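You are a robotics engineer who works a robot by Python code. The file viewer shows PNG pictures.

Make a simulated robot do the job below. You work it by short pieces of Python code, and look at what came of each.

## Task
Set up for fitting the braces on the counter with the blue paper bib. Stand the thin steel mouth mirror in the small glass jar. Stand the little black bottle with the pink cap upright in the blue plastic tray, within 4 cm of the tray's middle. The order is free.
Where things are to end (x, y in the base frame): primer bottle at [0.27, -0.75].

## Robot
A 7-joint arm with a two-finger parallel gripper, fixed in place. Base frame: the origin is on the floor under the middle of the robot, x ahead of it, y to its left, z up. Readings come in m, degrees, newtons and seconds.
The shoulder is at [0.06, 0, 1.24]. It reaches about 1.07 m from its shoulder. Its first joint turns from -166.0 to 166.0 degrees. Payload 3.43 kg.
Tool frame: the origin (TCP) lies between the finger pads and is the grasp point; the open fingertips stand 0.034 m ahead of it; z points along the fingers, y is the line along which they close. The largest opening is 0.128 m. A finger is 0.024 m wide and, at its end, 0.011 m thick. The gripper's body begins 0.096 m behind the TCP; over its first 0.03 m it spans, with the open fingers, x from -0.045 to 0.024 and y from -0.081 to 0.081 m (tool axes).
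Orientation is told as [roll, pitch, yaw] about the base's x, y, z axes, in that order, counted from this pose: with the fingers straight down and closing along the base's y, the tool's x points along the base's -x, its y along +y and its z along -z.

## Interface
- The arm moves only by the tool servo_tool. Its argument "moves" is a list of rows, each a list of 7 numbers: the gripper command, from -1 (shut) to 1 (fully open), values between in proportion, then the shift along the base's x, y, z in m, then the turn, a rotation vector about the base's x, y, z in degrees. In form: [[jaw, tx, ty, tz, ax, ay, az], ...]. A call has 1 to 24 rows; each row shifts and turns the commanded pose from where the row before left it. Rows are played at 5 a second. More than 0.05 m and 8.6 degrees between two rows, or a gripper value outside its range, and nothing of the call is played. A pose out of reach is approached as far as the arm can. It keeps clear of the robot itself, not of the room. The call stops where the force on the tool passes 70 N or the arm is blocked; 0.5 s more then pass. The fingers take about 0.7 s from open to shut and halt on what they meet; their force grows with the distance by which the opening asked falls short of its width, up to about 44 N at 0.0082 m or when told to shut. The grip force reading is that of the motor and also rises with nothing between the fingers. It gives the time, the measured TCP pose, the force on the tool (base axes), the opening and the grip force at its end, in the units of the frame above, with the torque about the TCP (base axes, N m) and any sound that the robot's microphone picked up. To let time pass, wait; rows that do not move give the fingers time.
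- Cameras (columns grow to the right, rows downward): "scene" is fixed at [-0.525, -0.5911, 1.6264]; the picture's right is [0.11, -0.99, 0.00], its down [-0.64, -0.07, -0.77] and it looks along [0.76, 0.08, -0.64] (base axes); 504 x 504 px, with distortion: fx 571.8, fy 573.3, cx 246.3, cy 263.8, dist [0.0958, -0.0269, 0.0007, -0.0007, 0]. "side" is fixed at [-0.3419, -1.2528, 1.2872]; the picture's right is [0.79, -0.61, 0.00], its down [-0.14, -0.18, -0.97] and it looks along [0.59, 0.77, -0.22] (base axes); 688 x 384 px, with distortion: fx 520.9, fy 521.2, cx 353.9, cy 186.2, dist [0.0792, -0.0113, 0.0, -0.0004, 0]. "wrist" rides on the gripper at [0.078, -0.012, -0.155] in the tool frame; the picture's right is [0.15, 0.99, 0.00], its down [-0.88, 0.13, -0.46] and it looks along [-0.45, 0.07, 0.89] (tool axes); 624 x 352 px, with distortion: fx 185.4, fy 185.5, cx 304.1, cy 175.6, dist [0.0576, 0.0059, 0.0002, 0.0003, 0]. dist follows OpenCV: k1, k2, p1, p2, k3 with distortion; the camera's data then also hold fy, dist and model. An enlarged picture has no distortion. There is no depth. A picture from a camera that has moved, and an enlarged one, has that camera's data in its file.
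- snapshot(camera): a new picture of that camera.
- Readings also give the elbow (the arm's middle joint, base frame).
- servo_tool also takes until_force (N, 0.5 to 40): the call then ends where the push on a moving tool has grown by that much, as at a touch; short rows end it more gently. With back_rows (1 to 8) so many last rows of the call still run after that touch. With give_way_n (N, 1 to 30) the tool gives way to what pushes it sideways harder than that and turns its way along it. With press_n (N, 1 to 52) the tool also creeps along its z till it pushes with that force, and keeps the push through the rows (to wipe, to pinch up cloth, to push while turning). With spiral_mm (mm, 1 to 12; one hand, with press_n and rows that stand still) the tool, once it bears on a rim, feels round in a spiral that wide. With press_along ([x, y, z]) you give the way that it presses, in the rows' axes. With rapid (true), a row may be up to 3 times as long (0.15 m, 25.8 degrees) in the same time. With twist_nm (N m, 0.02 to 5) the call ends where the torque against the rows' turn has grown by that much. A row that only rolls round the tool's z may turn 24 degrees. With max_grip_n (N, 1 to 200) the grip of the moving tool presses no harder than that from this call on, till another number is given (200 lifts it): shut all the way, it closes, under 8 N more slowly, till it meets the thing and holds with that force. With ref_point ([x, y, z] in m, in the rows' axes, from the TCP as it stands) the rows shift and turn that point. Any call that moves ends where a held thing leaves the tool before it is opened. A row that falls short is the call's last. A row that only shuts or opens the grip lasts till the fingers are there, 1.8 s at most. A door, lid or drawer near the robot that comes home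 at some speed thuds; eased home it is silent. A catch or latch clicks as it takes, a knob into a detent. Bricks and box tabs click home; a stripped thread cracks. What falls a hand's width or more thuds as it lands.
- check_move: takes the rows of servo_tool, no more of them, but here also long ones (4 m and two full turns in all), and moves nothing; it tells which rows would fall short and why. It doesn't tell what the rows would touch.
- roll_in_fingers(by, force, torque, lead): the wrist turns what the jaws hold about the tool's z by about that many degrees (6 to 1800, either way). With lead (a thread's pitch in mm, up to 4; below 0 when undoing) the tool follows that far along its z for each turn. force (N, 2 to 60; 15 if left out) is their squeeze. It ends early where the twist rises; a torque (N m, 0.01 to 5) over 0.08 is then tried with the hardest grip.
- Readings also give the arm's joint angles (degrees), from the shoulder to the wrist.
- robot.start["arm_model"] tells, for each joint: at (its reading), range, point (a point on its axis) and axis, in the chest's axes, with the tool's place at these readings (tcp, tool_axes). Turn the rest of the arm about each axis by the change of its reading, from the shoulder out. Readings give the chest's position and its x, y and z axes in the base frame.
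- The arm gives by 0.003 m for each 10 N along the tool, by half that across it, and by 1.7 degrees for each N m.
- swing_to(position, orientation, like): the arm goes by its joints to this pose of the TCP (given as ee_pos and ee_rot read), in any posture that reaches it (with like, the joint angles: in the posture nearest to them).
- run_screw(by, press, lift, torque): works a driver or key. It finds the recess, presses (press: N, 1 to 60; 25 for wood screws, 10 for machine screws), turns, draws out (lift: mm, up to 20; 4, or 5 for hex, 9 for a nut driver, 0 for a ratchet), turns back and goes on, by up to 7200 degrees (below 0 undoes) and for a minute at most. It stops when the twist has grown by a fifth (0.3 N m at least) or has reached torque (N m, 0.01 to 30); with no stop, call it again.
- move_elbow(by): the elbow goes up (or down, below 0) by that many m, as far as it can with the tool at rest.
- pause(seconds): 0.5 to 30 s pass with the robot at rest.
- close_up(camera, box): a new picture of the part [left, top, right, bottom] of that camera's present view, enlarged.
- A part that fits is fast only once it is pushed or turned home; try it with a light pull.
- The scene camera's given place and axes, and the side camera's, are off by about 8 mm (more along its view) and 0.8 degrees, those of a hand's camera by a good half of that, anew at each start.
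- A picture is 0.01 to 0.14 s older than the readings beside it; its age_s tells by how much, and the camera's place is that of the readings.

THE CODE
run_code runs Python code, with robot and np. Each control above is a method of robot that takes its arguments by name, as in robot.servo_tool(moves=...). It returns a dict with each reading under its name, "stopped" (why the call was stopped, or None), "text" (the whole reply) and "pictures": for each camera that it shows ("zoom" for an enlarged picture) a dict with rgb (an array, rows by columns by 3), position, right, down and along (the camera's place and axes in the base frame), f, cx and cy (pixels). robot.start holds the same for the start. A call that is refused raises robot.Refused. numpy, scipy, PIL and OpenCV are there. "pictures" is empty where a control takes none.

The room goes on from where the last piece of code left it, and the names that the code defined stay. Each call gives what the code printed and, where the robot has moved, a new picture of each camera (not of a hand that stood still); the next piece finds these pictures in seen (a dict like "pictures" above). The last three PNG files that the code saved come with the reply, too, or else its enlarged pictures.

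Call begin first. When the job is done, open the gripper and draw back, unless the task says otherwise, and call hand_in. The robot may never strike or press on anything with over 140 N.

Request:
begin()

```text
The code runs in /workdir/runs/start0.
clock: 0.0
ee_pos: [-0.116, -0.5454, 1.2735]
ee_rot: [0.1, -0.1, 0.0]
ft_force: [-0.3, 0.0, -0.4]
wrist_torque: [-0.01, 0.0, 0.02]
gripper_width: 0.128
gripper_force: 0.1
joint angles: [63.7, 107.7, 69.8, 89.6, 71.4, 109.3, 20.3]
elbow: [0.207, -0.3813, 1.3846]
chest position: [0.0599, 0.0004, 1.2408]
chest axes: [[1.0, 0.0002, 0.0001], [-0.0002, 1.0, 0.0001], [-0.0001, -0.0001, 1.0]]
at 0 s; pictures: scene, wrist, side
```

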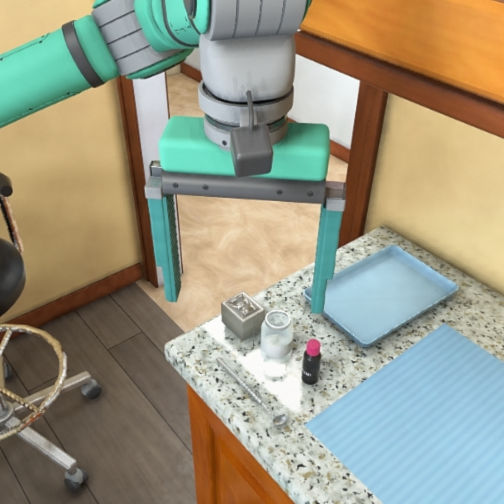

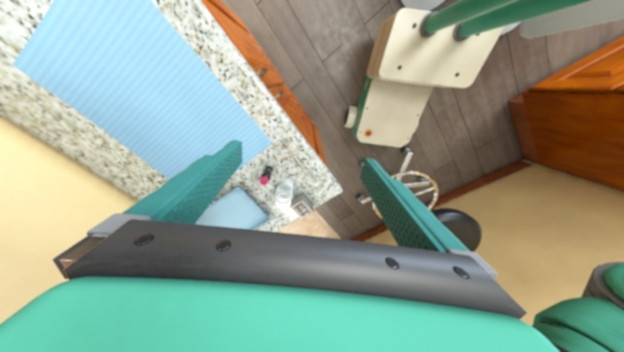

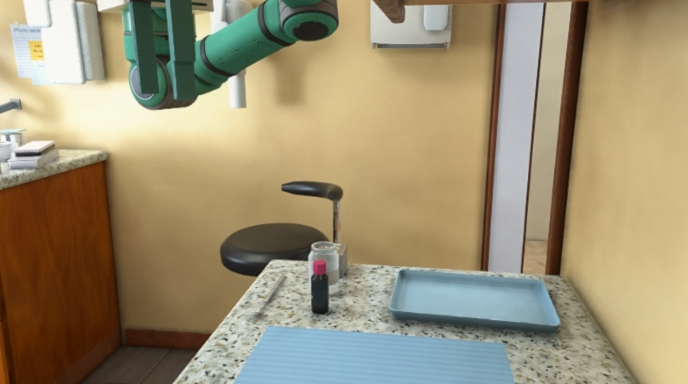

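```python
import numpy as np, cv2
from PIL import Image
print(robot.start.keys())
print(robot.start['arm_model'])
for k,v in robot.start['pictures'].items():
    print(k,{a:b for a,b in v.items() if a!='rgb'})
r1=robot.close_up(camera='scene',box=[190,270,350,430+10])
r2=robot.close_up(camera='side',box=[240,220,380,340])
r3=robot.close_up(camera='scene',box=[290,220,470,360])
for r in (r1,r2,r3):
    print({a:(b if a!='rgb' else b.shape) for a,b in r['pictures']['zoom'].items()})
```

```text
dict_keys(['stopped', 'text', 'clock', 'ee_pos', 'ee_rot', 'ft_force', 'wrist_torque', 'gripper_width', 'gripper_force', 'joint angles', 'elbow', 'chest position', 'chest axes', 'pictures', 'arm_model'])
{'at': [63.68, 107.69, 69.82, 89.6, 71.37, 109.31, 20.34], 'range': [[-164.0, 164.0], [-84.0, 124.0], [-147.0, 147.0], [2.0, 147.0], [-164.0, 164.0], [-115.0, 115.0], [-172.0, 172.0]], 'point': [[0.0002, 0.0002, 0.1001], [0.0002, 0.0001, 0.0001], [0.0552, -0.1112, 0.0398], [0.1477, -0.3841, 0.1455], [0.056, -0.4591, 0.1986], [-0.1759, -0.545, 0.2853], [-0.1759, -0.545, 0.2153]], 'axis': [[-0.0001, -0.0001, -1.0], [-0.8964, -0.4433, 0.0002], [0.4224, -0.854, 0.3039], [-0.1829, -0.4086, -0.8942], [-0.8848, -0.328, 0.3309], [0.3477, -0.9376, 0.0002], [-0.0001, -0.0002, -1.0]], 'slides': [False, False, False, False, False, False, False], 'tcp': [-0.1759, -0.5451, 0.0343], 'tool_axes': [[-1.0, -0.0002, 0.0001], [-0.0002, 1.0, -0.0002], [-0.0001, -0.0002, -1.0]]}
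scene {'position': array([-0.525 , -0.5911,  1.6264]), 'right': array([ 0.1052, -0.9944,  0.    ]), 'down': array([-0.6389, -0.0676, -0.7664]), 'along': array([ 0.7621,  0.0807, -0.6424]), 'f': 571.8, 'cx': 246.3, 'cy': 263.8, 'fy': 573.3, 'dist': array([ 0.0958, -0.0269,  0.0007, -0.0007,  0.    ]), 'model': 'radial', 'age_s': 0.042}
wrist {'position': array([-0.1924, -0.5558,  1.4286]), 'right': array([-0.147 ,  0.9892,  0.001 ]), 'down': array([0.8804, 0.1305, 0.4559]), 'along': array([ 0.4508,  0.0679, -0.89  ]), 'f': 185.4, 'cx': 304.1, 'cy': 175.6, 'fy': 185.5, 'dist': array([0.0576, 0.0059, 0.0002, 0.0003, 0.    ]), 'model': 'radial', 'age_s': 0.021}
side {'position': array([-0.3419, -1.2528,  1.2872]), 'right': array([ 0.7922, -0.6102,  0.    ]), 'down': array([-0.1366, -0.1773, -0.9746]), 'along': array([ 0.5947,  0.7721, -0.2238]), 'f': 520.9, 'cx': 353.9, 'cy': 186.2, 'fy': 521.2, 'dist': array([ 0.0792, -0.0113,  0.    , -0.0004,  0.    ]), 'model': 'radial', 'age_s': 0.077}
{'position': array([-0.525 , -0.5911,  1.6264]), 'right': array([ 0.1052, -0.9944,  0.    ]), 'down': array([-0.6389, -0.0676, -0.7664]), 'along': array([ 0.7621,  0.0807, -0.6424]), 'f': 1715.8, 'cx': 181.0, 'cy': -18.6, 'age_s': 0.042, 'rgb': (504, 504, 3)}
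{'position': array([-0.3419, -1.2528,  1.2872]), 'right': array([ 0.7922, -0.6102,  0.    ]), 'down': array([-0.1366, -0.1773, -0.9746]), 'along': array([ 0.5947,  0.7721, -0.2238]), 'f': 1672.5, 'cx': 484.0, 'cy': -108.0, 'age_s': 0.077, 'rgb': (382, 688, 3)}
{'position': array([-0.525 , -0.5911,  1.6264]), 'right': array([ 0.1052, -0.9944,  0.    ]), 'down': array([-0.6389, -0.0676, -0.7664]), 'along': array([ 0.7621,  0.0807, -0.6424]), 'f': 1625.9, 'cx': -123.9, 'cy': 178.0, 'age_s': 0.042, 'rgb': (504, 504, 3)}
at 0 s; pictures: 002_zoom.png, 003_zoom.png, 004_zoom.png
```

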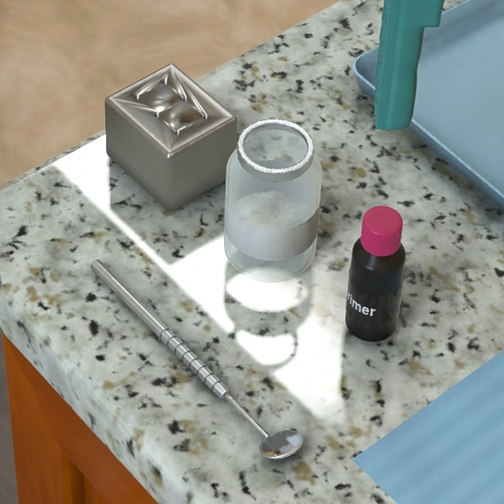

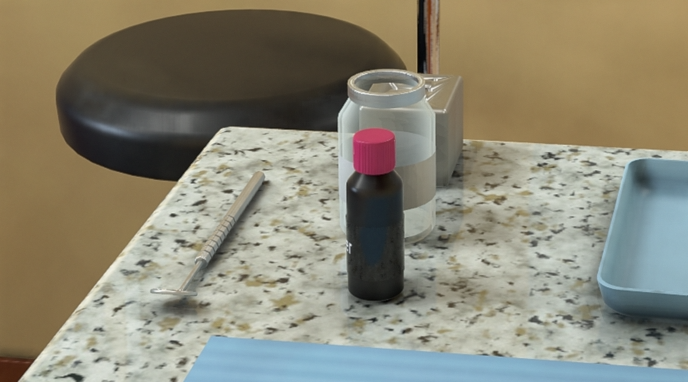

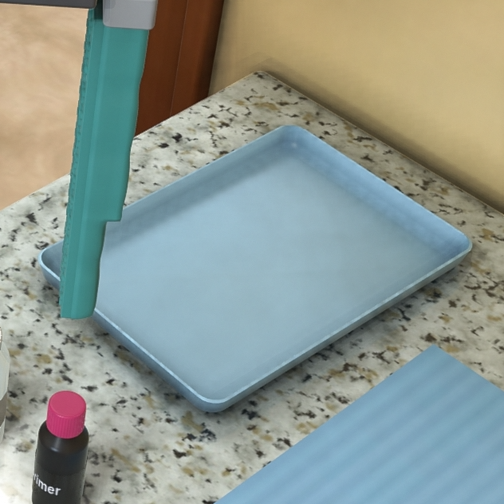

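```python
from scipy.spatial.transform import Rotation as Rot
def ray(cam,u,v):
    fy=cam.get('fy',cam['f'])
    if 'dist' in cam and cam['dist'] is not None:
        K=np.array([[cam['f'],0,cam['cx']],[0,fy,cam['cy']],[0,0,1.]])
        x,y=cv2.undistortPoints(np.array([[[u,v]]],float),K,np.array(cam['dist'],float)).ravel()
    else:
        x,y=(u-cam['cx'])/cam['f'],(v-cam['cy'])/fy
    d=x*np.array(cam['right'])+y*np.array(cam['down'])+np.array(cam['along'])
    return np.array(cam['position'],float),d/np.linalg.norm(d)
def tri(*obs):
    A=np.zeros((3,3));b=np.zeros(3);rs=[ray(*o) for o in obs]
    for p,d in rs:
        M=np.eye(3)-np.outer(d,d);A+=M;b+=M@p
    X=np.linalg.solve(A,b)
    return X.round(4),[round(float(np.linalg.norm(np.cross(X-p,d))),4) for p,d in rs]
def onz(cam,u,v,z):
    p,d=ray(cam,u,v);return (p+d*(z-p[2])/d[2]).round(4)
def proj(cam,X):
    X=np.array(X,float)-cam['position'];c=np.array([X@cam['right'],X@cam['down'],X@cam['along']])
    K=np.array([[cam['f'],0,cam['cx']],[0,cam.get('fy',cam['f']),cam['cy']],[0,0,1.]])
    return cv2.projectPoints(c[None],np.zeros(3),np.zeros(3),K,np.array(cam.get('dist',np.zeros(5)),float))[0].ravel().round(1)
A=r1['pictures']['zoom'];B=r2['pictures']['zoom'];C=r3['pictures']['zoom']
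S0=robot.start['pictures']
print('cap top',tri((A,383,219),(B,374,135)))
print('jar top',tri((A,275,146),(B,386,82)))
print('mirror end',tri((A,96,264),(B,260,175)))
print('mirror head',tri((A,282,444),(B,174,292)))
print('mirror neck',tri((A,226,395),(B,201,261)))
print('bib corner',tri((A,354,459),(B,213,336)))
print('tray corners',tri((C,288,124),(S0['side'],543,279)),tri((C,472,245),(S0['side'],559,326)),tri((C,212,405),(S0['side'],389,310)),tri((C,39,259),(S0['side'],400,269)))
print('counter corner',tri((S0['scene'],166,346),(S0['side'],272,260)))
```

```text
cap top (array([ 0.0648, -0.6313,  0.9939]), [0.0076, 0.0076])
jar top (array([ 0.1099, -0.575 ,  0.9944]), [0.0081, 0.0081])
mirror end (array([ 0.0863, -0.482 ,  0.9186]), [0.0087, 0.0087])
mirror head (array([-0.0215, -0.5885,  0.923 ]), [0.0079, 0.0079])
mirror neck (array([ 0.0081, -0.559 ,  0.9186]), [0.0084, 0.0084])
bib corner (array([-0.0206, -0.624 ,  0.9148]), [0.008, 0.008])
tray corners (array([ 0.4084, -0.7878,  0.9287]), [0.0111, 0.0111]) (array([ 0.2881, -0.8924,  0.9286]), [0.0078, 0.0078]) (array([ 0.1296, -0.7178,  0.9306]), [0.0072, 0.0072]) (array([ 0.2435, -0.616 ,  0.9326]), [0.0092, 0.0092])
counter corner (array([ 0.1113, -0.3912,  0.9122]), [0.0098, 0.0098])
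at 0 s; pictures: none, as the robot has not moved
```

```python
def up(img,s,name):
    Image.fromarray(img).resize((int(img.shape[1]*s),int(img.shape[0]*s)),Image.LANCZOS).save(name)
up(S0['scene']['rgb'],2,'a.png');up(S0['side']['rgb'],2,'b.png')
w=robot.close_up(camera='wrist',box=[230,145,354,230])['pictures']['zoom']
up(w['rgb'],1.5,'c.png')
print({a:b for a,b in w.items() if a!='rgb'})
```

```text
{'position': array([-0.1924, -0.5558,  1.4286]), 'right': array([-0.147 ,  0.9892,  0.001 ]), 'down': array([0.8804, 0.1305, 0.4559]), 'along': array([ 0.4508,  0.0679, -0.89  ]), 'f': 767.1, 'cx': 361.2, 'cy': 126.4, 'age_s': 0.021}
at 0 s; pictures: a.png, b.png, c.png
```

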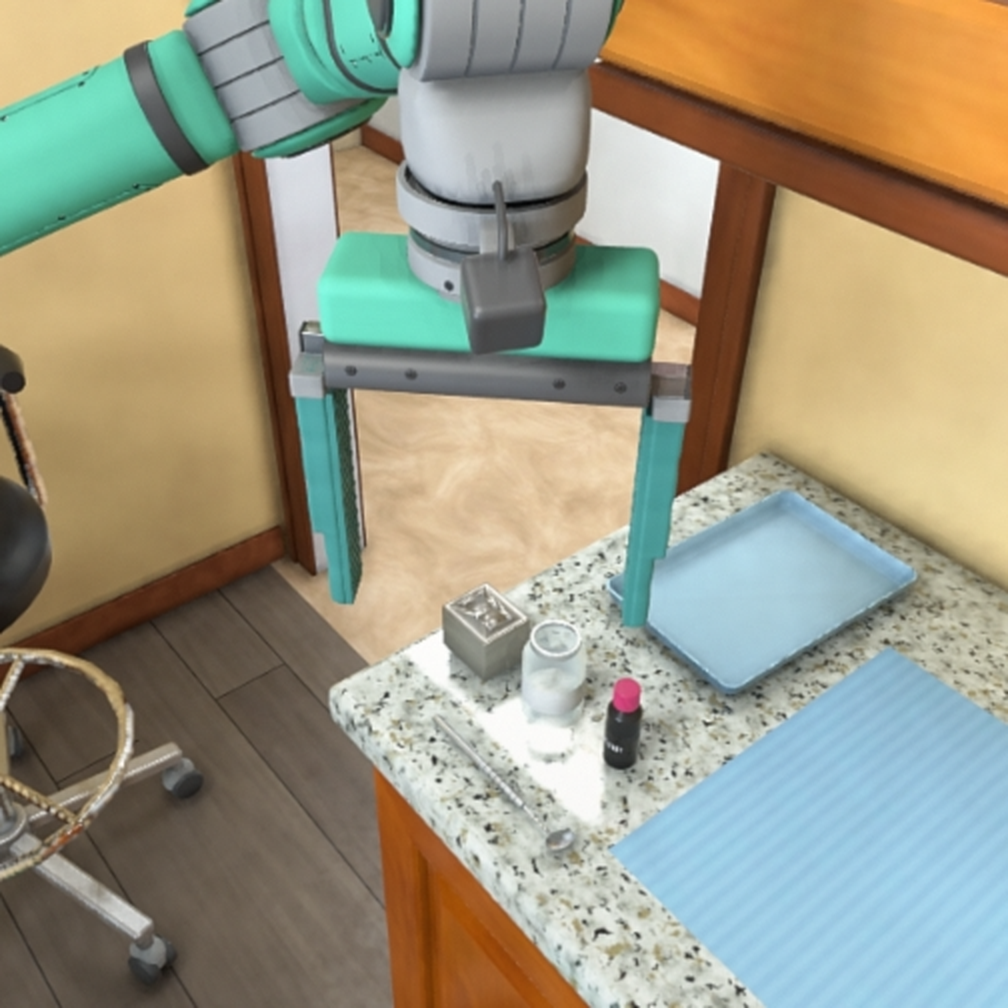

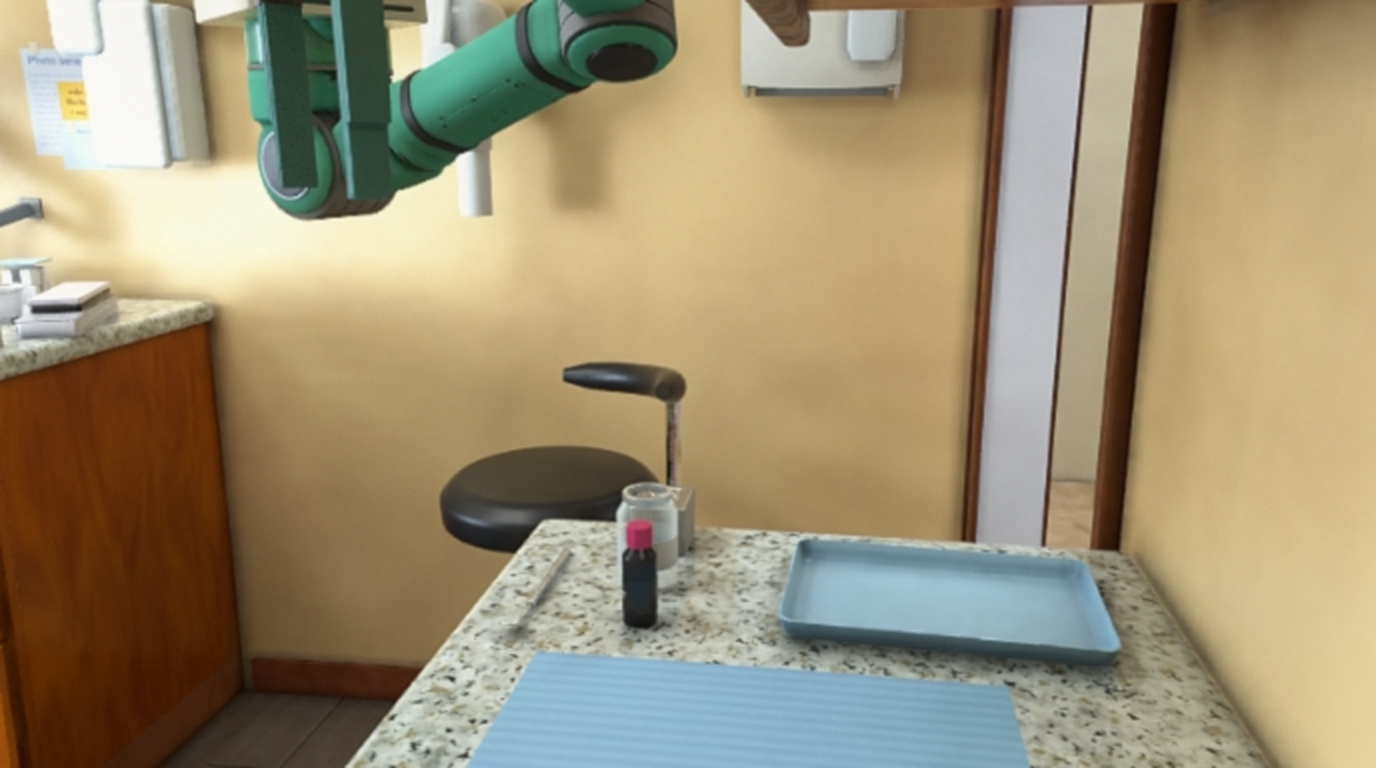

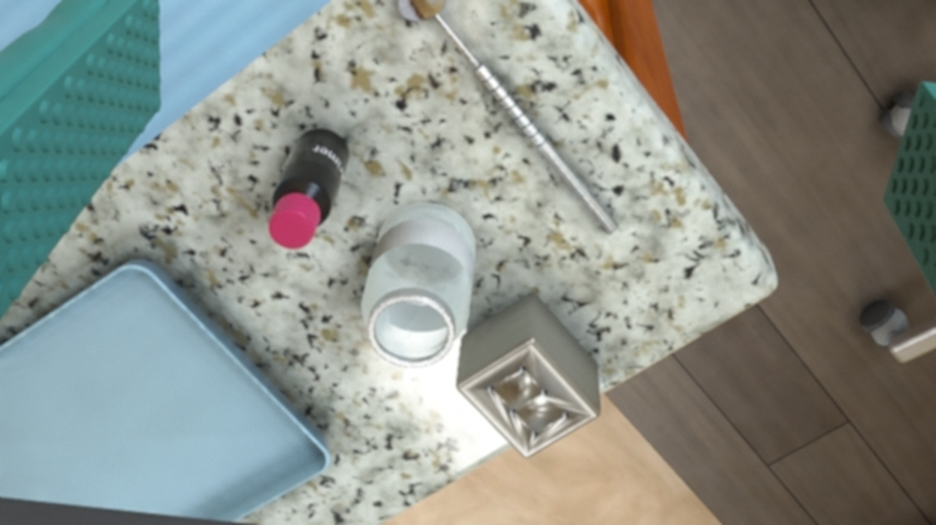

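```python
print(tri((S0['scene'],296,52),(S0['side'],398,22)))
for z in (1.33,1.35,1.37,1.39):
    print(z,onz(S0['scene'],297,53,z),onz(S0['scene'],503,135,z),onz(S0['side'],398,22,z),onz(S0['side'],374,1,z))
print(onz(S0['scene'],166,346,.912),onz(S0['scene'],298,503,.912),onz(S0['scene'],383,226,.912),onz(S0['scene'],503,300,.912))
W0=w
print('cap top',tri((A,383,219),(W0,293/1.5,226/1.5)),tri((B,374,135),(W0,293/1.5,226/1.5)))
print('jar top',tri((A,275,146),(W0,412/1.5,328/1.5)),tri((B,386,82),(W0,412/1.5,328/1.5)))
print('mirror end',tri((A,96,264),(W0,612/1.5,228/1.5)),tri((B,260,175),(W0,612/1.5,228/1.5)))
AM=robot.start['arm_model'];CH=np.array(robot.start['chest position'])
def fk(q):
    T=np.eye(4);pts=[]
    for i in range(7):
        p=np.array(AM['point'][i]);a=np.array(AM['axis'][i]);a/=np.linalg.norm(a)
        pts.append(T[:3,:3]@p+T[:3,3]+CH)
        R=Rot.from_rotvec(a*np.radians(q[i]-AM['at'][i])).as_matrix()
        M=np.eye(4);M[:3,:3]=R;M[:3,3]=p-R@p;T=T@M
    return T[:3,:3]@np.array(AM['tcp'])+T[:3,3]+CH,T[:3,:3]@np.array(AM['tool_axes']).T,np.array(pts)
print(fk(robot.start['joint angles']))
```

```text
(array([ 0.2639, -0.5787,  1.3498]), [0.0083, 0.0083])
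1.33 [ 0.2923 -0.5764  1.33  ] [ 0.069  -0.8051  1.33  ] [ 0.0311 -0.8415  1.33  ] [-0.1002 -0.9615  1.33  ]
1.35 [ 0.2371 -0.5774  1.35  ] [ 0.0289 -0.7907  1.35  ] [ 0.2054 -0.6493  1.35  ] [ 0.0128 -0.8254  1.35  ]
1.37 [ 0.182  -0.5784  1.37  ] [-0.0111 -0.7762  1.37  ] [ 0.3797 -0.4571  1.37  ] [ 0.1257 -0.6892  1.37  ]
1.39 [ 0.1268 -0.5794  1.39  ] [-0.0512 -0.7618  1.39  ] [ 0.554  -0.2649  1.39  ] [ 0.2387 -0.5531  1.39  ]
[ 0.0985 -0.3915  0.912 ] [-0.1448 -0.6177  0.912 ] [ 0.4753 -0.7737  0.912 ] [ 0.2713 -0.9664  0.912 ]
cap top (array([ 0.0736, -0.6303,  0.9728]), [0.0007, 0.0007]) (array([ 0.0671, -0.6284,  0.9948]), [0.006, 0.006])
jar top (array([ 0.123 , -0.5721,  0.9695]), [0.0009, 0.0009]) (array([ 0.1121, -0.5723,  0.9956]), [0.0063, 0.0063])
mirror end (array([ 0.0944, -0.4766,  0.8961]), [0.0015, 0.0015]) (array([ 0.0881, -0.4803,  0.9209]), [0.0064, 0.0064])
(array([-0.11623857, -0.54474092,  1.27530464]), array([[-9.99999786e-01, -6.16370401e-04, -3.12941165e-04],
       [-6.16068492e-04,  9.99999322e-01, -1.02779416e-03],
       [ 3.13534463e-04, -1.02762115e-03, -9.99999448e-01]]), array([[ 6.01000000e-02,  6.00000000e-04,  1.34090000e+00],
       [ 6.00999686e-02,  4.99996515e-04,  1.24090000e+00],
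       [ 1.15058047e-01, -1.10812978e-01,  1.28062167e+00],
       [ 2.07457176e-01, -3.83722926e-01,  1.38638420e+00],
       [ 1.15734779e-01, -4.58665042e-01,  1.43952722e+00],
       [-1.16185148e-01, -5.44433146e-01,  1.52630446e+00],
       [-1.16200050e-01, -5.44491094e-01,  1.45630449e+00]]))
at 0 s; pictures: none, as the robot has not moved
```

```python
R0=np.diag([-1.,1,-1])
st=robot.start
def Rof(r): return Rot.from_euler('xyz',r['ee_rot'],degrees=True).as_matrix()@R0
def Rtool(z,x):
    z=np.array(z,float);z/=np.linalg.norm(z);x=np.array(x,float);x=x-z*(x@z);x/=np.linalg.norm(x)
    return np.column_stack([x,np.cross(z,x),z])
def Reul(r,p,y): return Rot.from_euler('xyz',[r,p,y],degrees=True).as_matrix()@R0
def eul(R): return Rot.from_matrix(R@R0.T).as_euler('xyz',degrees=True).round(2)
JAW=1.0
def jaw_of(wd): return float(np.clip(2*wd/0.128-1,-1,1))
def rows_to(p,R=None,step=0.03,astep=6,jaw=None,frm=None):
    p0,Rc=(np.array(st['ee_pos']),Rof(st)) if frm is None else frm
    d=np.array(p,float)-p0
    rv=np.zeros(3) if R is None else Rot.from_matrix(R@Rc.T).as_rotvec(degrees=True)
    n=max(1,int(np.ceil(np.linalg.norm(d)/step)),int(np.ceil(np.linalg.norm(rv)/astep)))
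    j=JAW if jaw is None else jaw
    return [[j]+[float(v) for v in d/n]+[float(v) for v in rv/n] for _ in range(n)]
CABP=np.array([0.25,-0.58]);CABN=np.array([-0.69,0.724]);CABT=np.array([0.724,0.69])
def cabdist(P):
    a=max(0,(P[:2]-CABP)@CABN);b=max(0,(P[:2]-CABP)@CABT-0.02);c=max(0,1.34-P[2])
    return np.sqrt(a*a+b*b+c*c)
def clear(q):
    t,R,pts=fk(q);ch=[pts[1],pts[2],pts[3],pts[4],pts[5],pts[6],t]
    return round(min(cabdist(a+(b-a)*s) for a,b in zip(ch[:-1],ch[1:]) for s in np.linspace(0,1,12)),3)
def show(r):
    print('pos',r['ee_pos'],'rot',r['ee_rot'],'F',r['ft_force'],'T',r['wrist_torque'],'w',r['gripper_width'],'gf',r['gripper_force'],'q',r['joint angles'],'elb',r['elbow'],'cab',clear(r['joint angles']),'stop',r['stopped'])
def play(rows,**kw):
    global st
    for i in range(0,len(rows),24):
        st=robot.servo_tool(moves=rows[i:i+24],**kw)
        if st['stopped']: print(st['text']);break
    show(st);return st
def go(p,R=None,step=0.03,astep=6,jaw=None,**kw):
    global JAW
    if jaw is not None: JAW=jaw
    return play(rows_to(p,R,step,astep),**kw)
VIEWS=[]
def zoom(cam,box): return robot.close_up(camera=cam,box=[int(round(b)) for b in box])['pictures']['zoom']
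rows=rows_to([-0.05,-0.55,1.12],Reul(0,0,44.7))
print(robot.check_move(moves=rows)['text'])
go([-0.05,-0.55,1.12],Reul(0,0,44.7))
```

```text
every row is in reach
pos [-0.0503, -0.551, 1.1197] rot [0.0, -0.1, 44.7] F [0.4, 0.9, 0.3] T [-0.01, 0.02, 0.0] w 0.128 gf 0.1 q [52.6, 103.5, 84.6, 102.5, 75.5, 92.4, -20.8] elb [0.2869, -0.3592, 1.3454] cab 0.144 stop None
at 2 s; pictures: scene, wrist, side
```

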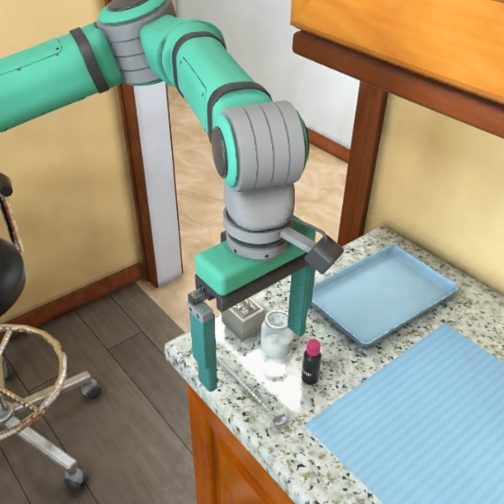

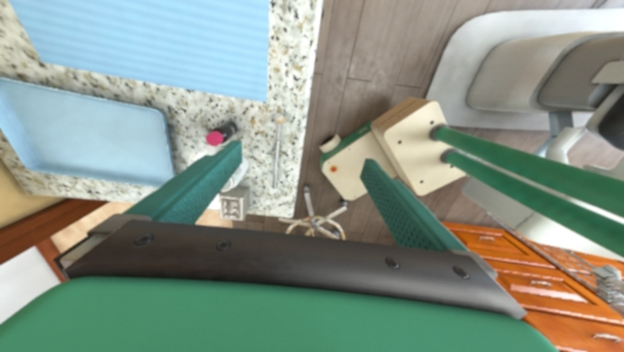

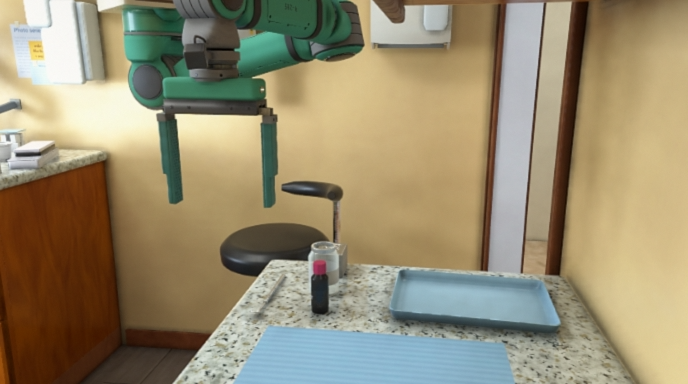

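```python
def grab(box,name=None):
    z=zoom('wrist',box);VIEWS.append(dict(cam=z,p=np.array(st['ee_pos']),R=Rof(st)))
    if name: up(z['rgb'],1.5,name)
    return z
VIEWS.append(dict(cam=W0,p=np.array(robot.start['ee_pos']),R=Rof(robot.start)))
grab([150,90,370,214],'a.png')
go([0.04,-0.55,1.08],Reul(0,0,44.7))
grab([170,50,420,200],'b.png')
go([0.03,-0.54,1.09],Reul(0,0,90))
grab([170,50,420,200],'c.png')
```

```text
pos [0.0404, -0.5479, 1.08] rot [-0.3, 0.2, 44.6] F [0.3, 0.3, -0.4] T [0.02, 0.0, -0.01] w 0.128 gf 0.2 q [42.0, 100.5, 86.5, 106.9, 79.4, 90.1, -13.8] elb [0.3514, -0.3134, 1.3218] cab 0.133 stop None
pos [0.0301, -0.5425, 1.0901] rot [0.2, 0.2, 89.9] F [0.0, 0.0, 0.1] T [-0.05, -0.04, 0.03] w 0.128 gf 0.0 q [42.2, 104.0, 87.7, 107.7, 76.1, 87.7, -59.9] elb [0.3458, -0.3157, 1.3472] cab 0.14 stop None
at 6 s; pictures: scene, wrist, side, a.png, b.png, c.png
```

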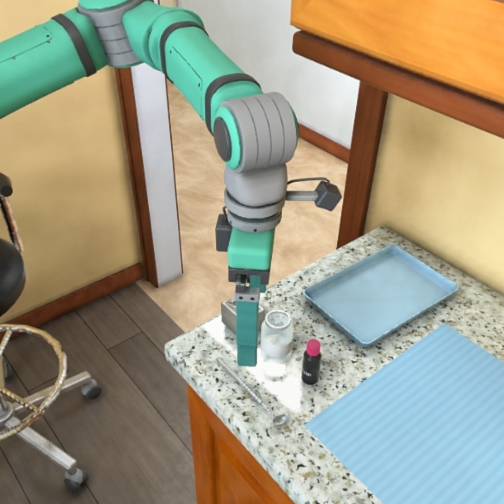

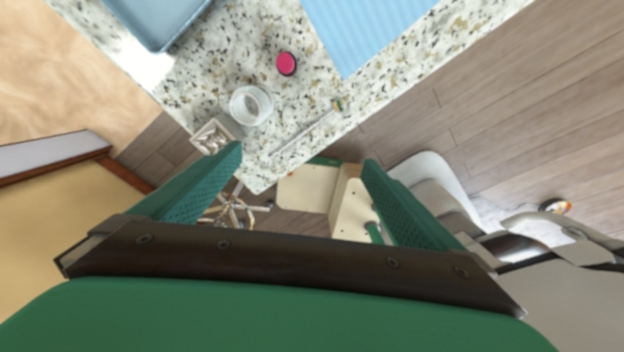

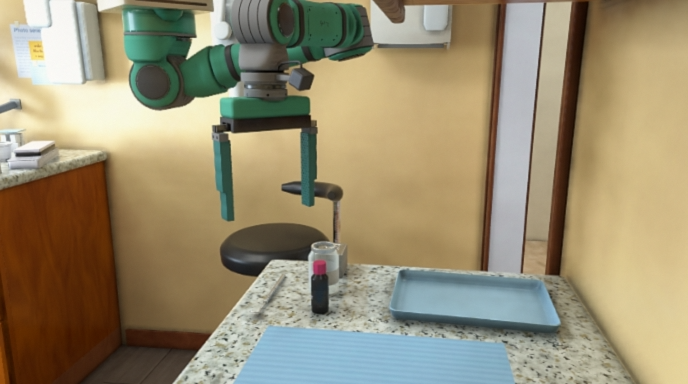

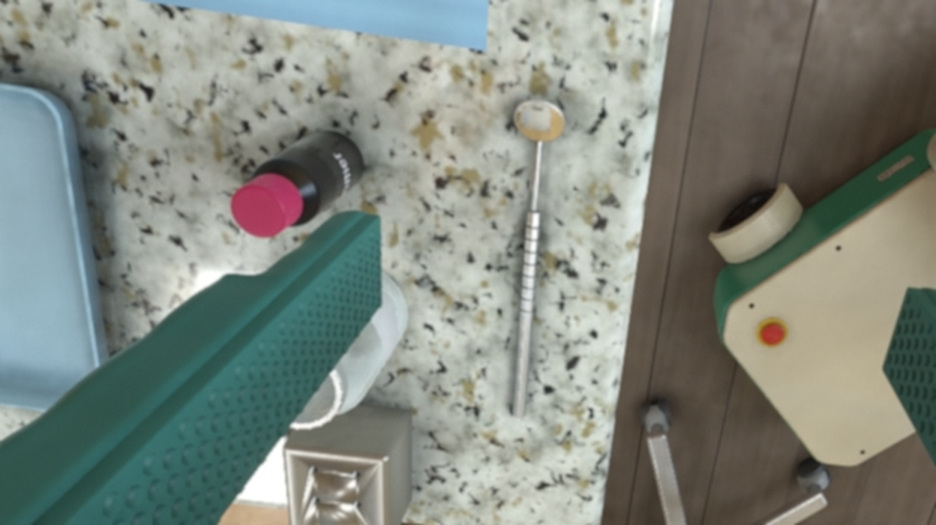

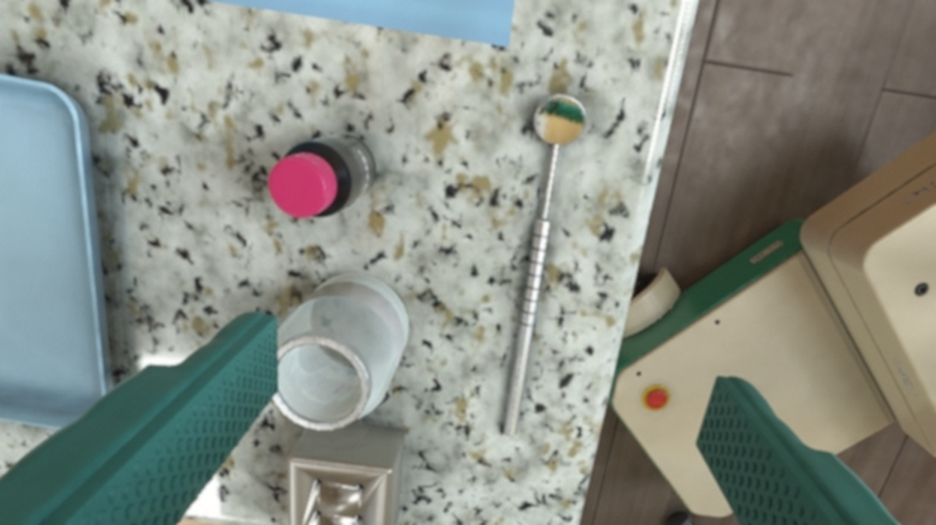

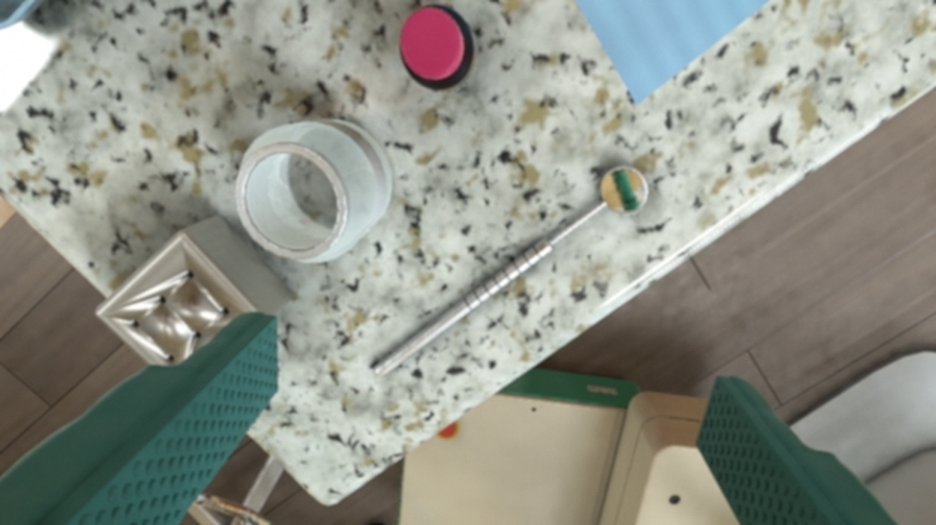

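```python
dvec=np.array([0.69,-0.724,0]);dvec/=np.linalg.norm(dvec)
UP=np.array([0,0,1.])
def Rtilt(d,a):
    a=np.radians(a);d=np.array(d,float)/np.linalg.norm(d)
    return Rtool(d*np.sin(a)-UP*np.cos(a),d*np.cos(a)+UP*np.sin(a))
go([0.02,-0.54,1.08],Rtilt(dvec,20))
grab([170,40,420,190],'a.png')
RB=Rtilt(dvec,45)
rows=rows_to([0.02,-0.58,1.06],RB)
print(robot.check_move(moves=rows)['text'])
go([0.02,-0.58,1.06],RB)
grab([190,70,440,220],'b.png')
```

```text
pos [0.019, -0.5387, 1.0799] rot [0.1, 19.6, 133.8] F [-0.5, -0.2, -0.4] T [-0.01, -0.03, -0.01] w 0.128 gf 0.0 q [46.7, 108.5, 92.2, 118.0, 92.0, 88.6, -118.4] elb [0.3117, -0.3257, 1.3769] cab 0.175 stop None
every row is in reach
pos [0.0201, -0.5804, 1.0597] rot [0.1, 45.3, 133.7] F [-0.1, -1.0, -0.2] T [0.01, 0.0, 0.02] w 0.128 gf 0.1 q [57.8, 111.3, 106.3, 120.5, 113.7, 95.5, -132.5] elb [0.2424, -0.3668, 1.3872] cab 0.188 stop None
at 11 s; pictures: scene, wrist, side, a.png, b.png
```

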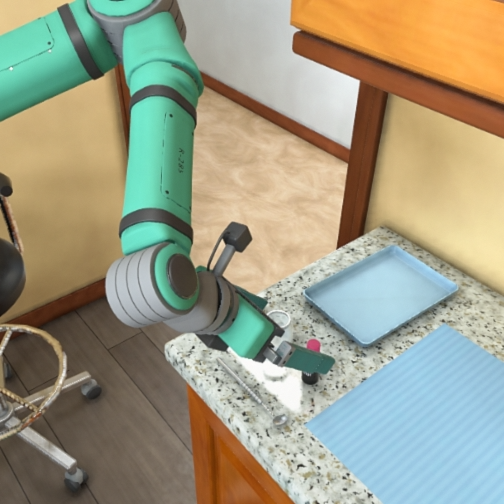

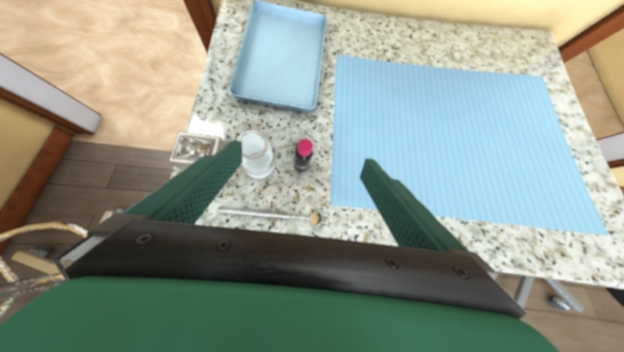

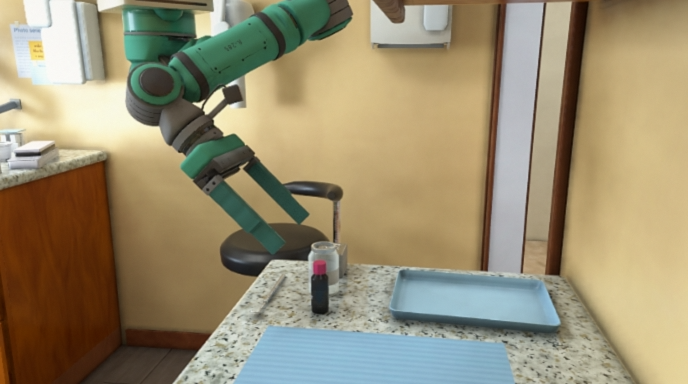

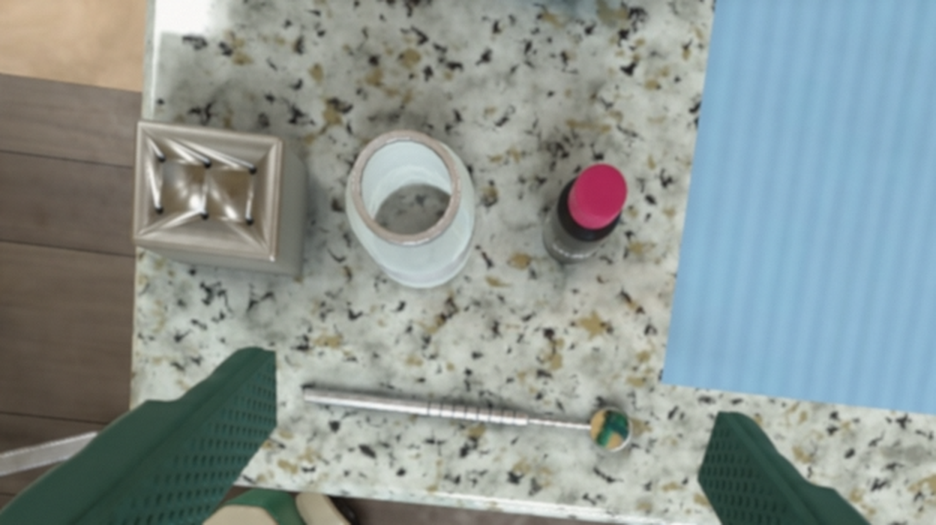

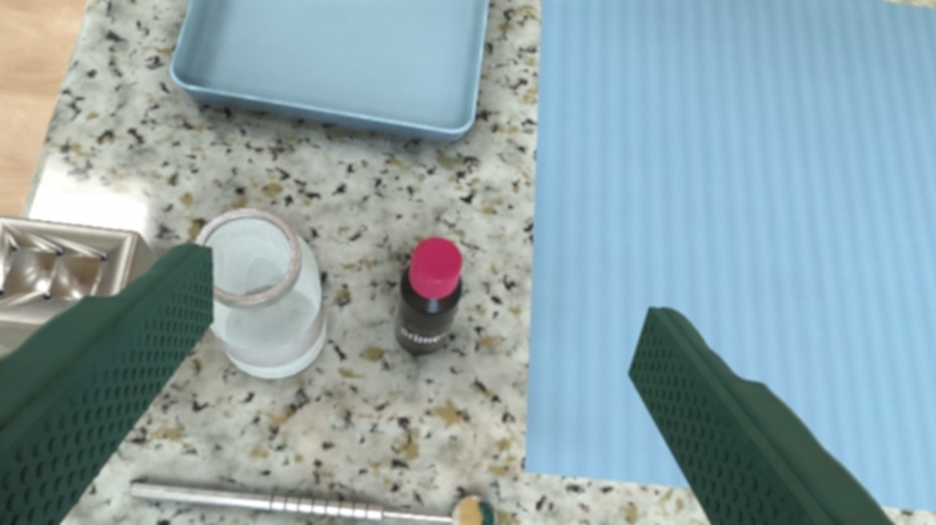

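```python
from scipy.optimize import least_squares
def camR(c): 
    M=np.column_stack([c['right'],c['down'],c['along']]);u,s,vt=np.linalg.svd(M);return u@vt
X0,Y0,RES,N=-0.12,-0.80,0.0005,840
def ortho(c,z=0.912):
    xs=X0+RES*np.arange(N);ys=Y0+RES*np.arange(N);gx,gy=np.meshgrid(xs,ys)
    P=np.stack([gx,gy,np.full_like(gx,z)],-1)-c['position'];Q=P@camR(c)
    u=(c['f']*Q[...,0]/Q[...,2]+c['cx']).astype(np.float32);v=(c['f']*Q[...,1]/Q[...,2]+c['cy']).astype(np.float32)
    return cv2.remap(c['rgb'],u,v,cv2.INTER_CUBIC)
def pj(c,X):
    Q=(np.atleast_2d(X)-c['position'])@camR(c);return np.stack([c['f']*Q[:,0]/Q[:,2]+c['cx'],c['f']*Q[:,1]/Q[:,2]+c['cy']],1)
cams=[v['cam'] for v in VIEWS]+[A,B]
O=[ortho(c) for c in cams]
sift=cv2.SIFT_create(contrastThreshold=0.02)
F=[sift.detectAndCompute(cv2.cvtColor(o,cv2.COLOR_RGB2GRAY),None) for o in O]
MATCH=[]
for i in range(len(cams)):
  for j in range(i+1,len(cams)):
    m=cv2.BFMatcher().knnMatch(F[i][1],F[j][1],k=2);m=[a for a,b in m if a.distance<0.8*b.distance]
    p=np.array([F[i][0][a.queryIdx].pt for a in m]).reshape(-1,2);q=np.array([F[j][0][a.trainIdx].pt for a in m]).reshape(-1,2)
    k=np.linalg.norm(p-q,axis=1)<90;p,q=p[k],q[k]
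    if len(p)<10: print(i,j,'few');continue
    H,inl=cv2.findHomography(p,q,cv2.RANSAC,1.5)
    if H is None: continue
    inl=inl.ravel()>0
    print(i,j,inl.sum(),((q-p)[inl].mean(0)*RES*1000).round(1))
    if inl.sum()<14: continue
    tw=lambda a:np.column_stack([X0+RES*a[:,0],Y0+RES*a[:,1],np.full(len(a),0.912)])
    MATCH.append((i,j,pj(cams[i],tw(p[inl])),pj(cams[j],tw(q[inl]))))
for v in VIEWS:
    print((v['R'].T@(v['cam']['position']-v['p'])).round(4),Rot.from_matrix(v['R'].T@camR(v['cam'])).as_rotvec(degrees=True).round(2))
Image.fromarray(np.vstack([np.hstack(O[:4]),np.hstack(O[4:8])])).resize((1680,840)).save('a.png')
```

```text
0 1 797 [ 1.6 -4.9]
0 2 818 [ 0.5 -4.3]
0 3 567 [ 0.9 -3.8]
0 4 724 [ 2. -4.]
0 5 673 [ 1.7 -3.6]
0 6 386 [-7.4 -2.5]
0 7 633 [16.3  8.9]
1 2 919 [-1.2  0.7]
1 3 621 [-0.7  0.9]
1 4 758 [0.3 1. ]
1 5 460 [-0.8  1.9]
1 6 350 [-8.5  2.9]
1 7 680 [14.  14.2]
2 3 704 [0.6 0.2]
2 4 854 [1.5 0.3]
2 5 518 [0.5 1.2]
2 6 358 [-7.7  2.3]
2 7 760 [15.2 13.3]
3 4 737 [1.  0.2]
3 5 415 [0.1 1.2]
3 6 284 [-8.2  1.4]
3 7 756 [15.6 13.4]
4 5 596 [-1.   0.9]
4 6 309 [-9.5  1.8]
4 7 779 [13.8 12.7]
5 6 221 [-10.5   1.1]
5 7 513 [14.4 11.3]
6 7 763 [23.9 11. ]
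[ 0.0761 -0.0101 -0.1553] [-22.24 -19.22  79.91]
[ 0.0784 -0.0112 -0.1551] [-22.29 -19.38  79.86]
[ 0.0782 -0.0117 -0.1547] [-22.29 -19.19  79.92]
[ 0.076  -0.0107 -0.1559] [-22.39 -19.34  79.95]
[ 0.0773 -0.0108 -0.1553] [-22.34 -19.21  79.93]
[ 0.0779 -0.0118 -0.1555] [-22.41 -19.25  79.97]
at 11 s; pictures: a.png
```

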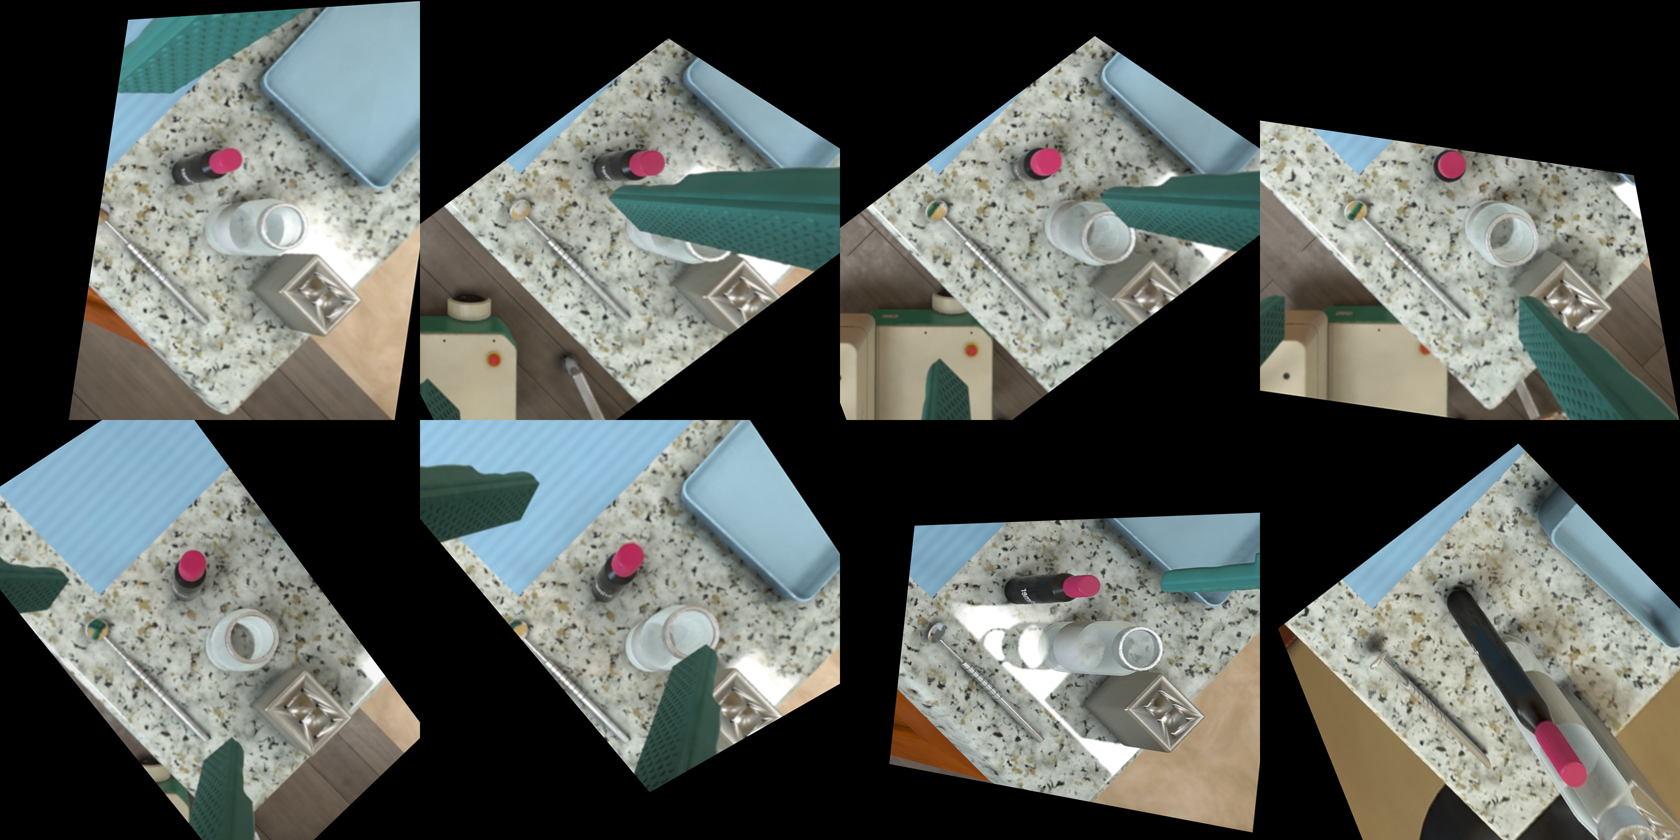

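```python
def corr(c,d):
    Rc=camR(c);c2=dict(c);c2['position']=c['position']+Rc@d[:3];Rn=Rc@Rot.from_rotvec(d[3:6]).as_matrix()
    c2['right'],c2['down'],c2['along']=Rn.T;return c2
def back(c,uv,z):
    D=np.column_stack([(uv[:,0]-c['cx'])/c['f'],(uv[:,1]-c['cy'])/c['f'],np.ones(len(uv))])@camR(c).T
    return c['position']+D*((z-c['position'][2])/D[:,2])[:,None]
nv=len(VIEWS)
rng=np.random.default_rng(0)
MS=[(i,j,a[k],b[k]) for i,j,a,b in MATCH for k in [rng.permutation(len(a))[:120]]]
def build(x):
    return [corr(corr(cams[i],x[0:6]),x[19+6*i:25+6*i]) for i in range(nv)]+[corr(A,x[6:12]),corr(B,x[12:18])]
def res(x):
    cs=build(x);r=[]
    for i,j,a,b in MS: r.append(((back(cs[i],a,x[18])-back(cs[j],b,x[18]))[:,:2]/0.0006).ravel())
    r+= [x[0:3]/0.004,x[3:6]/0.007,x[6:9]/0.008,x[9:12]/0.012,x[12:15]/0.008,x[15:18]/0.012]
    r.append((x[19:].reshape(-1,6)/np.array([.0004]*3+[.001]*3)).ravel())
    return np.concatenate(r)
x0=np.zeros(19+6*nv);x0[18]=0.912
sol=least_squares(res,x0,x_scale=0.001);xs=sol.x
print('rms mm',np.sqrt(np.mean(sol.fun**2))*0.6)
cov=np.linalg.inv(sol.jac.T@sol.jac);sd=np.sqrt(np.diag(cov))
for n,s in (('wrist',0),('scene',6),('side',12)): print(n,(xs[s:s+3]*1000).round(1),np.degrees(xs[s+3:s+6]).round(2),'sd',(sd[s:s+3]*1000).round(1))
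print('zc',xs[18],sd[18]);print((xs[19:].reshape(-1,6)*1000).round(1))
CORR={'wrist':xs[0:6],'scene':xs[6:12],'side':xs[12:18]};ZC=xs[18]
cs=build(xs)
def o(i,u,v): return (cs[i],(u+.5)/1.5-.5,(v+.5)/1.5-.5) if i<nv else (cs[i],u,v)
print('cap',tri(o(1,265,206),o(2,301,186),o(3,432,43),o(4,599,193),o(5,437,259),o(6,383,219),o(7,374,135)))
print('jar',tri(o(0,412,328),o(3,292,199),o(4,405,187),o(5,248,256),o(6,275,146),o(7,386,82)))
print('mend',tri(o(0,612,228),o(1,517,415),o(2,510,433),o(3,376,371),o(4,304,394),o(5,133,489),o(6,96,264),o(7,260,175)))
print('mneck',tri(o(1,533,212),o(2,542,221),o(3,549,246),o(4,527,420),o(6,226,395),o(7,201,261)))
print('mhead',tri(o(1,539,120),o(2,560,119),o(3,624,188),o(4,610,429),o(6,282,444),o(7,174,292)))
Cc=corr(C,CORR['scene']);Sd=corr(S0['side'],CORR['side'])
tc=[tri((Cc,288,124),(Sd,543,279)),tri((Cc,472,245),(Sd,559,326)),tri((Cc,212,405),(Sd,389,310)),tri((Cc,39,259),(Sd,400,269))]
print(tc,np.mean([t[0] for t in tc],0))
Sc=corr(S0['scene'],CORR['scene'])
print('cab',tri((Sc,294,50),(Sd,398,22)))
```

```text
rms mm 0.15835011539177732
wrist [ 1.8 -1.   4.4] [-0.31 -0.42  0.42] sd [0.4 0.4 0.9]
scene [-4.1  1.6  9.1] [ 0.44  0.31 -0.24] sd [0.9 0.7 1.5]
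side [-5.7  3.3  6.3] [-0.22 -0.18 -0.24] sd [1.5 0.9 1.5]
zc 0.9145099833327599 0.0010520058368271826
[[-0.3 -0.5  0.1  0.4 -1.   0.3]
 [ 0.2  0.5  0.7 -1.4  2.1  0.7]
 [ 0.3  0.  -0.4 -0.8 -0.4  1.2]
 [-0.3 -0.1 -0.3  0.4 -0.9 -0.5]
 [-0.   0.2 -0.6  0.5 -0.1  0.8]
 [ 0.2 -0.1  0.5  0.8  0.1 -2.3]]
cap (array([ 0.0628, -0.6292,  0.9929]), [0.0025, 0.0006, 0.0002, 0.0009, 0.0007, 0.0012, 0.001])
jar (array([ 0.1078, -0.574 ,  0.9937]), [0.0012, 0.0012, 0.0006, 0.0003, 0.0004, 0.0006])
mend (array([ 0.0852, -0.4819,  0.9183]), [0.0005, 0.0005, 0.0008, 0.0007, 0.0002, 0.0001, 0.0007, 0.0003])
mneck (array([ 0.0076, -0.5582,  0.9185]), [0.0003, 0.0006, 0.0009, 0.0005, 0.0007, 0.0005])
mhead (array([-0.0218, -0.5877,  0.9226]), [0.0002, 0.0003, 0.0003, 0.0005, 0.0003, 0.0002])
[(array([ 0.4056, -0.7841,  0.9307]), [0.0025, 0.0025]), (array([ 0.2866, -0.888 ,  0.9304]), [0.0002, 0.0002]), (array([ 0.1284, -0.7155,  0.9314]), [0.0007, 0.0007]), (array([ 0.2408, -0.6145,  0.9336]), [0.0008, 0.0008])] [ 0.26535  -0.750525  0.931525]
cab (array([ 0.262 , -0.5714,  1.348 ]), [0.0011, 0.0011])
at 11 s; pictures: none, as the robot has not moved
```

```python
BOT=np.array([0.0628,-0.6292,0.962]);JAR=np.array([0.1078,-0.574,0.9937])
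def cz(cam,box): return corr(zoom(cam,box),CORR[cam])
def mark(c,pts,name,s=1.5):
    im=cv2.resize(c['rgb'],None,fx=s,fy=s,interpolation=cv2.INTER_CUBIC)
    for P in pts:
        u,v=(pj(c,np.array(P,float))[0]+.5)*s-.5
        cv2.drawMarker(im,(int(round(u)),int(round(v))),(255,0,0),cv2.MARKER_CROSS,10,1)
    Image.fromarray(im).save(name)
def tips(r=None):
    r=r or st;p=np.array(r['ee_pos']);R=Rof(r);wd=r['gripper_width']/2
    return [p+R@np.array([sx*0.012,sy*wd,0.034]) for sx in(-1,1) for sy in(-1,1)]+[p]
go(BOT-0.07*RB[:,2],RB,jaw=jaw_of(0.048))
play([[JAW,0,0,0,0,0,0]]*3)
c=cz('wrist',[220,100,390,200]);mark(c,tips()+[[0.0628,-0.6292,0.9929]],'a.png')
c=cz('side',[230,200,390,330]);mark(c,tips(),'b.png')
```

```text
pos [0.0288, -0.5935, 1.0122] rot [-0.4, 44.9, 133.3] F [0.3, 0.2, -0.5] T [0.01, -0.01, -0.03] w 0.0477 gf 0.0 q [58.6, 107.1, 110.6, 118.1, 118.5, 93.7, -132.6] elb [0.2484, -0.3778, 1.3543] cab 0.176 stop None
pos [0.0283, -0.5938, 1.0119] rot [-0.5, 44.9, 133.2] F [-0.2, -0.4, 0.0] T [-0.02, 0.0, 0.02] w 0.0477 gf 0.1 q [58.7, 107.1, 110.6, 118.0, 118.5, 93.7, -132.6] elb [0.248, -0.377, 1.3513] cab 0.176 stop None
at 13 s; pictures: scene, wrist, side, a.png, b.png
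```

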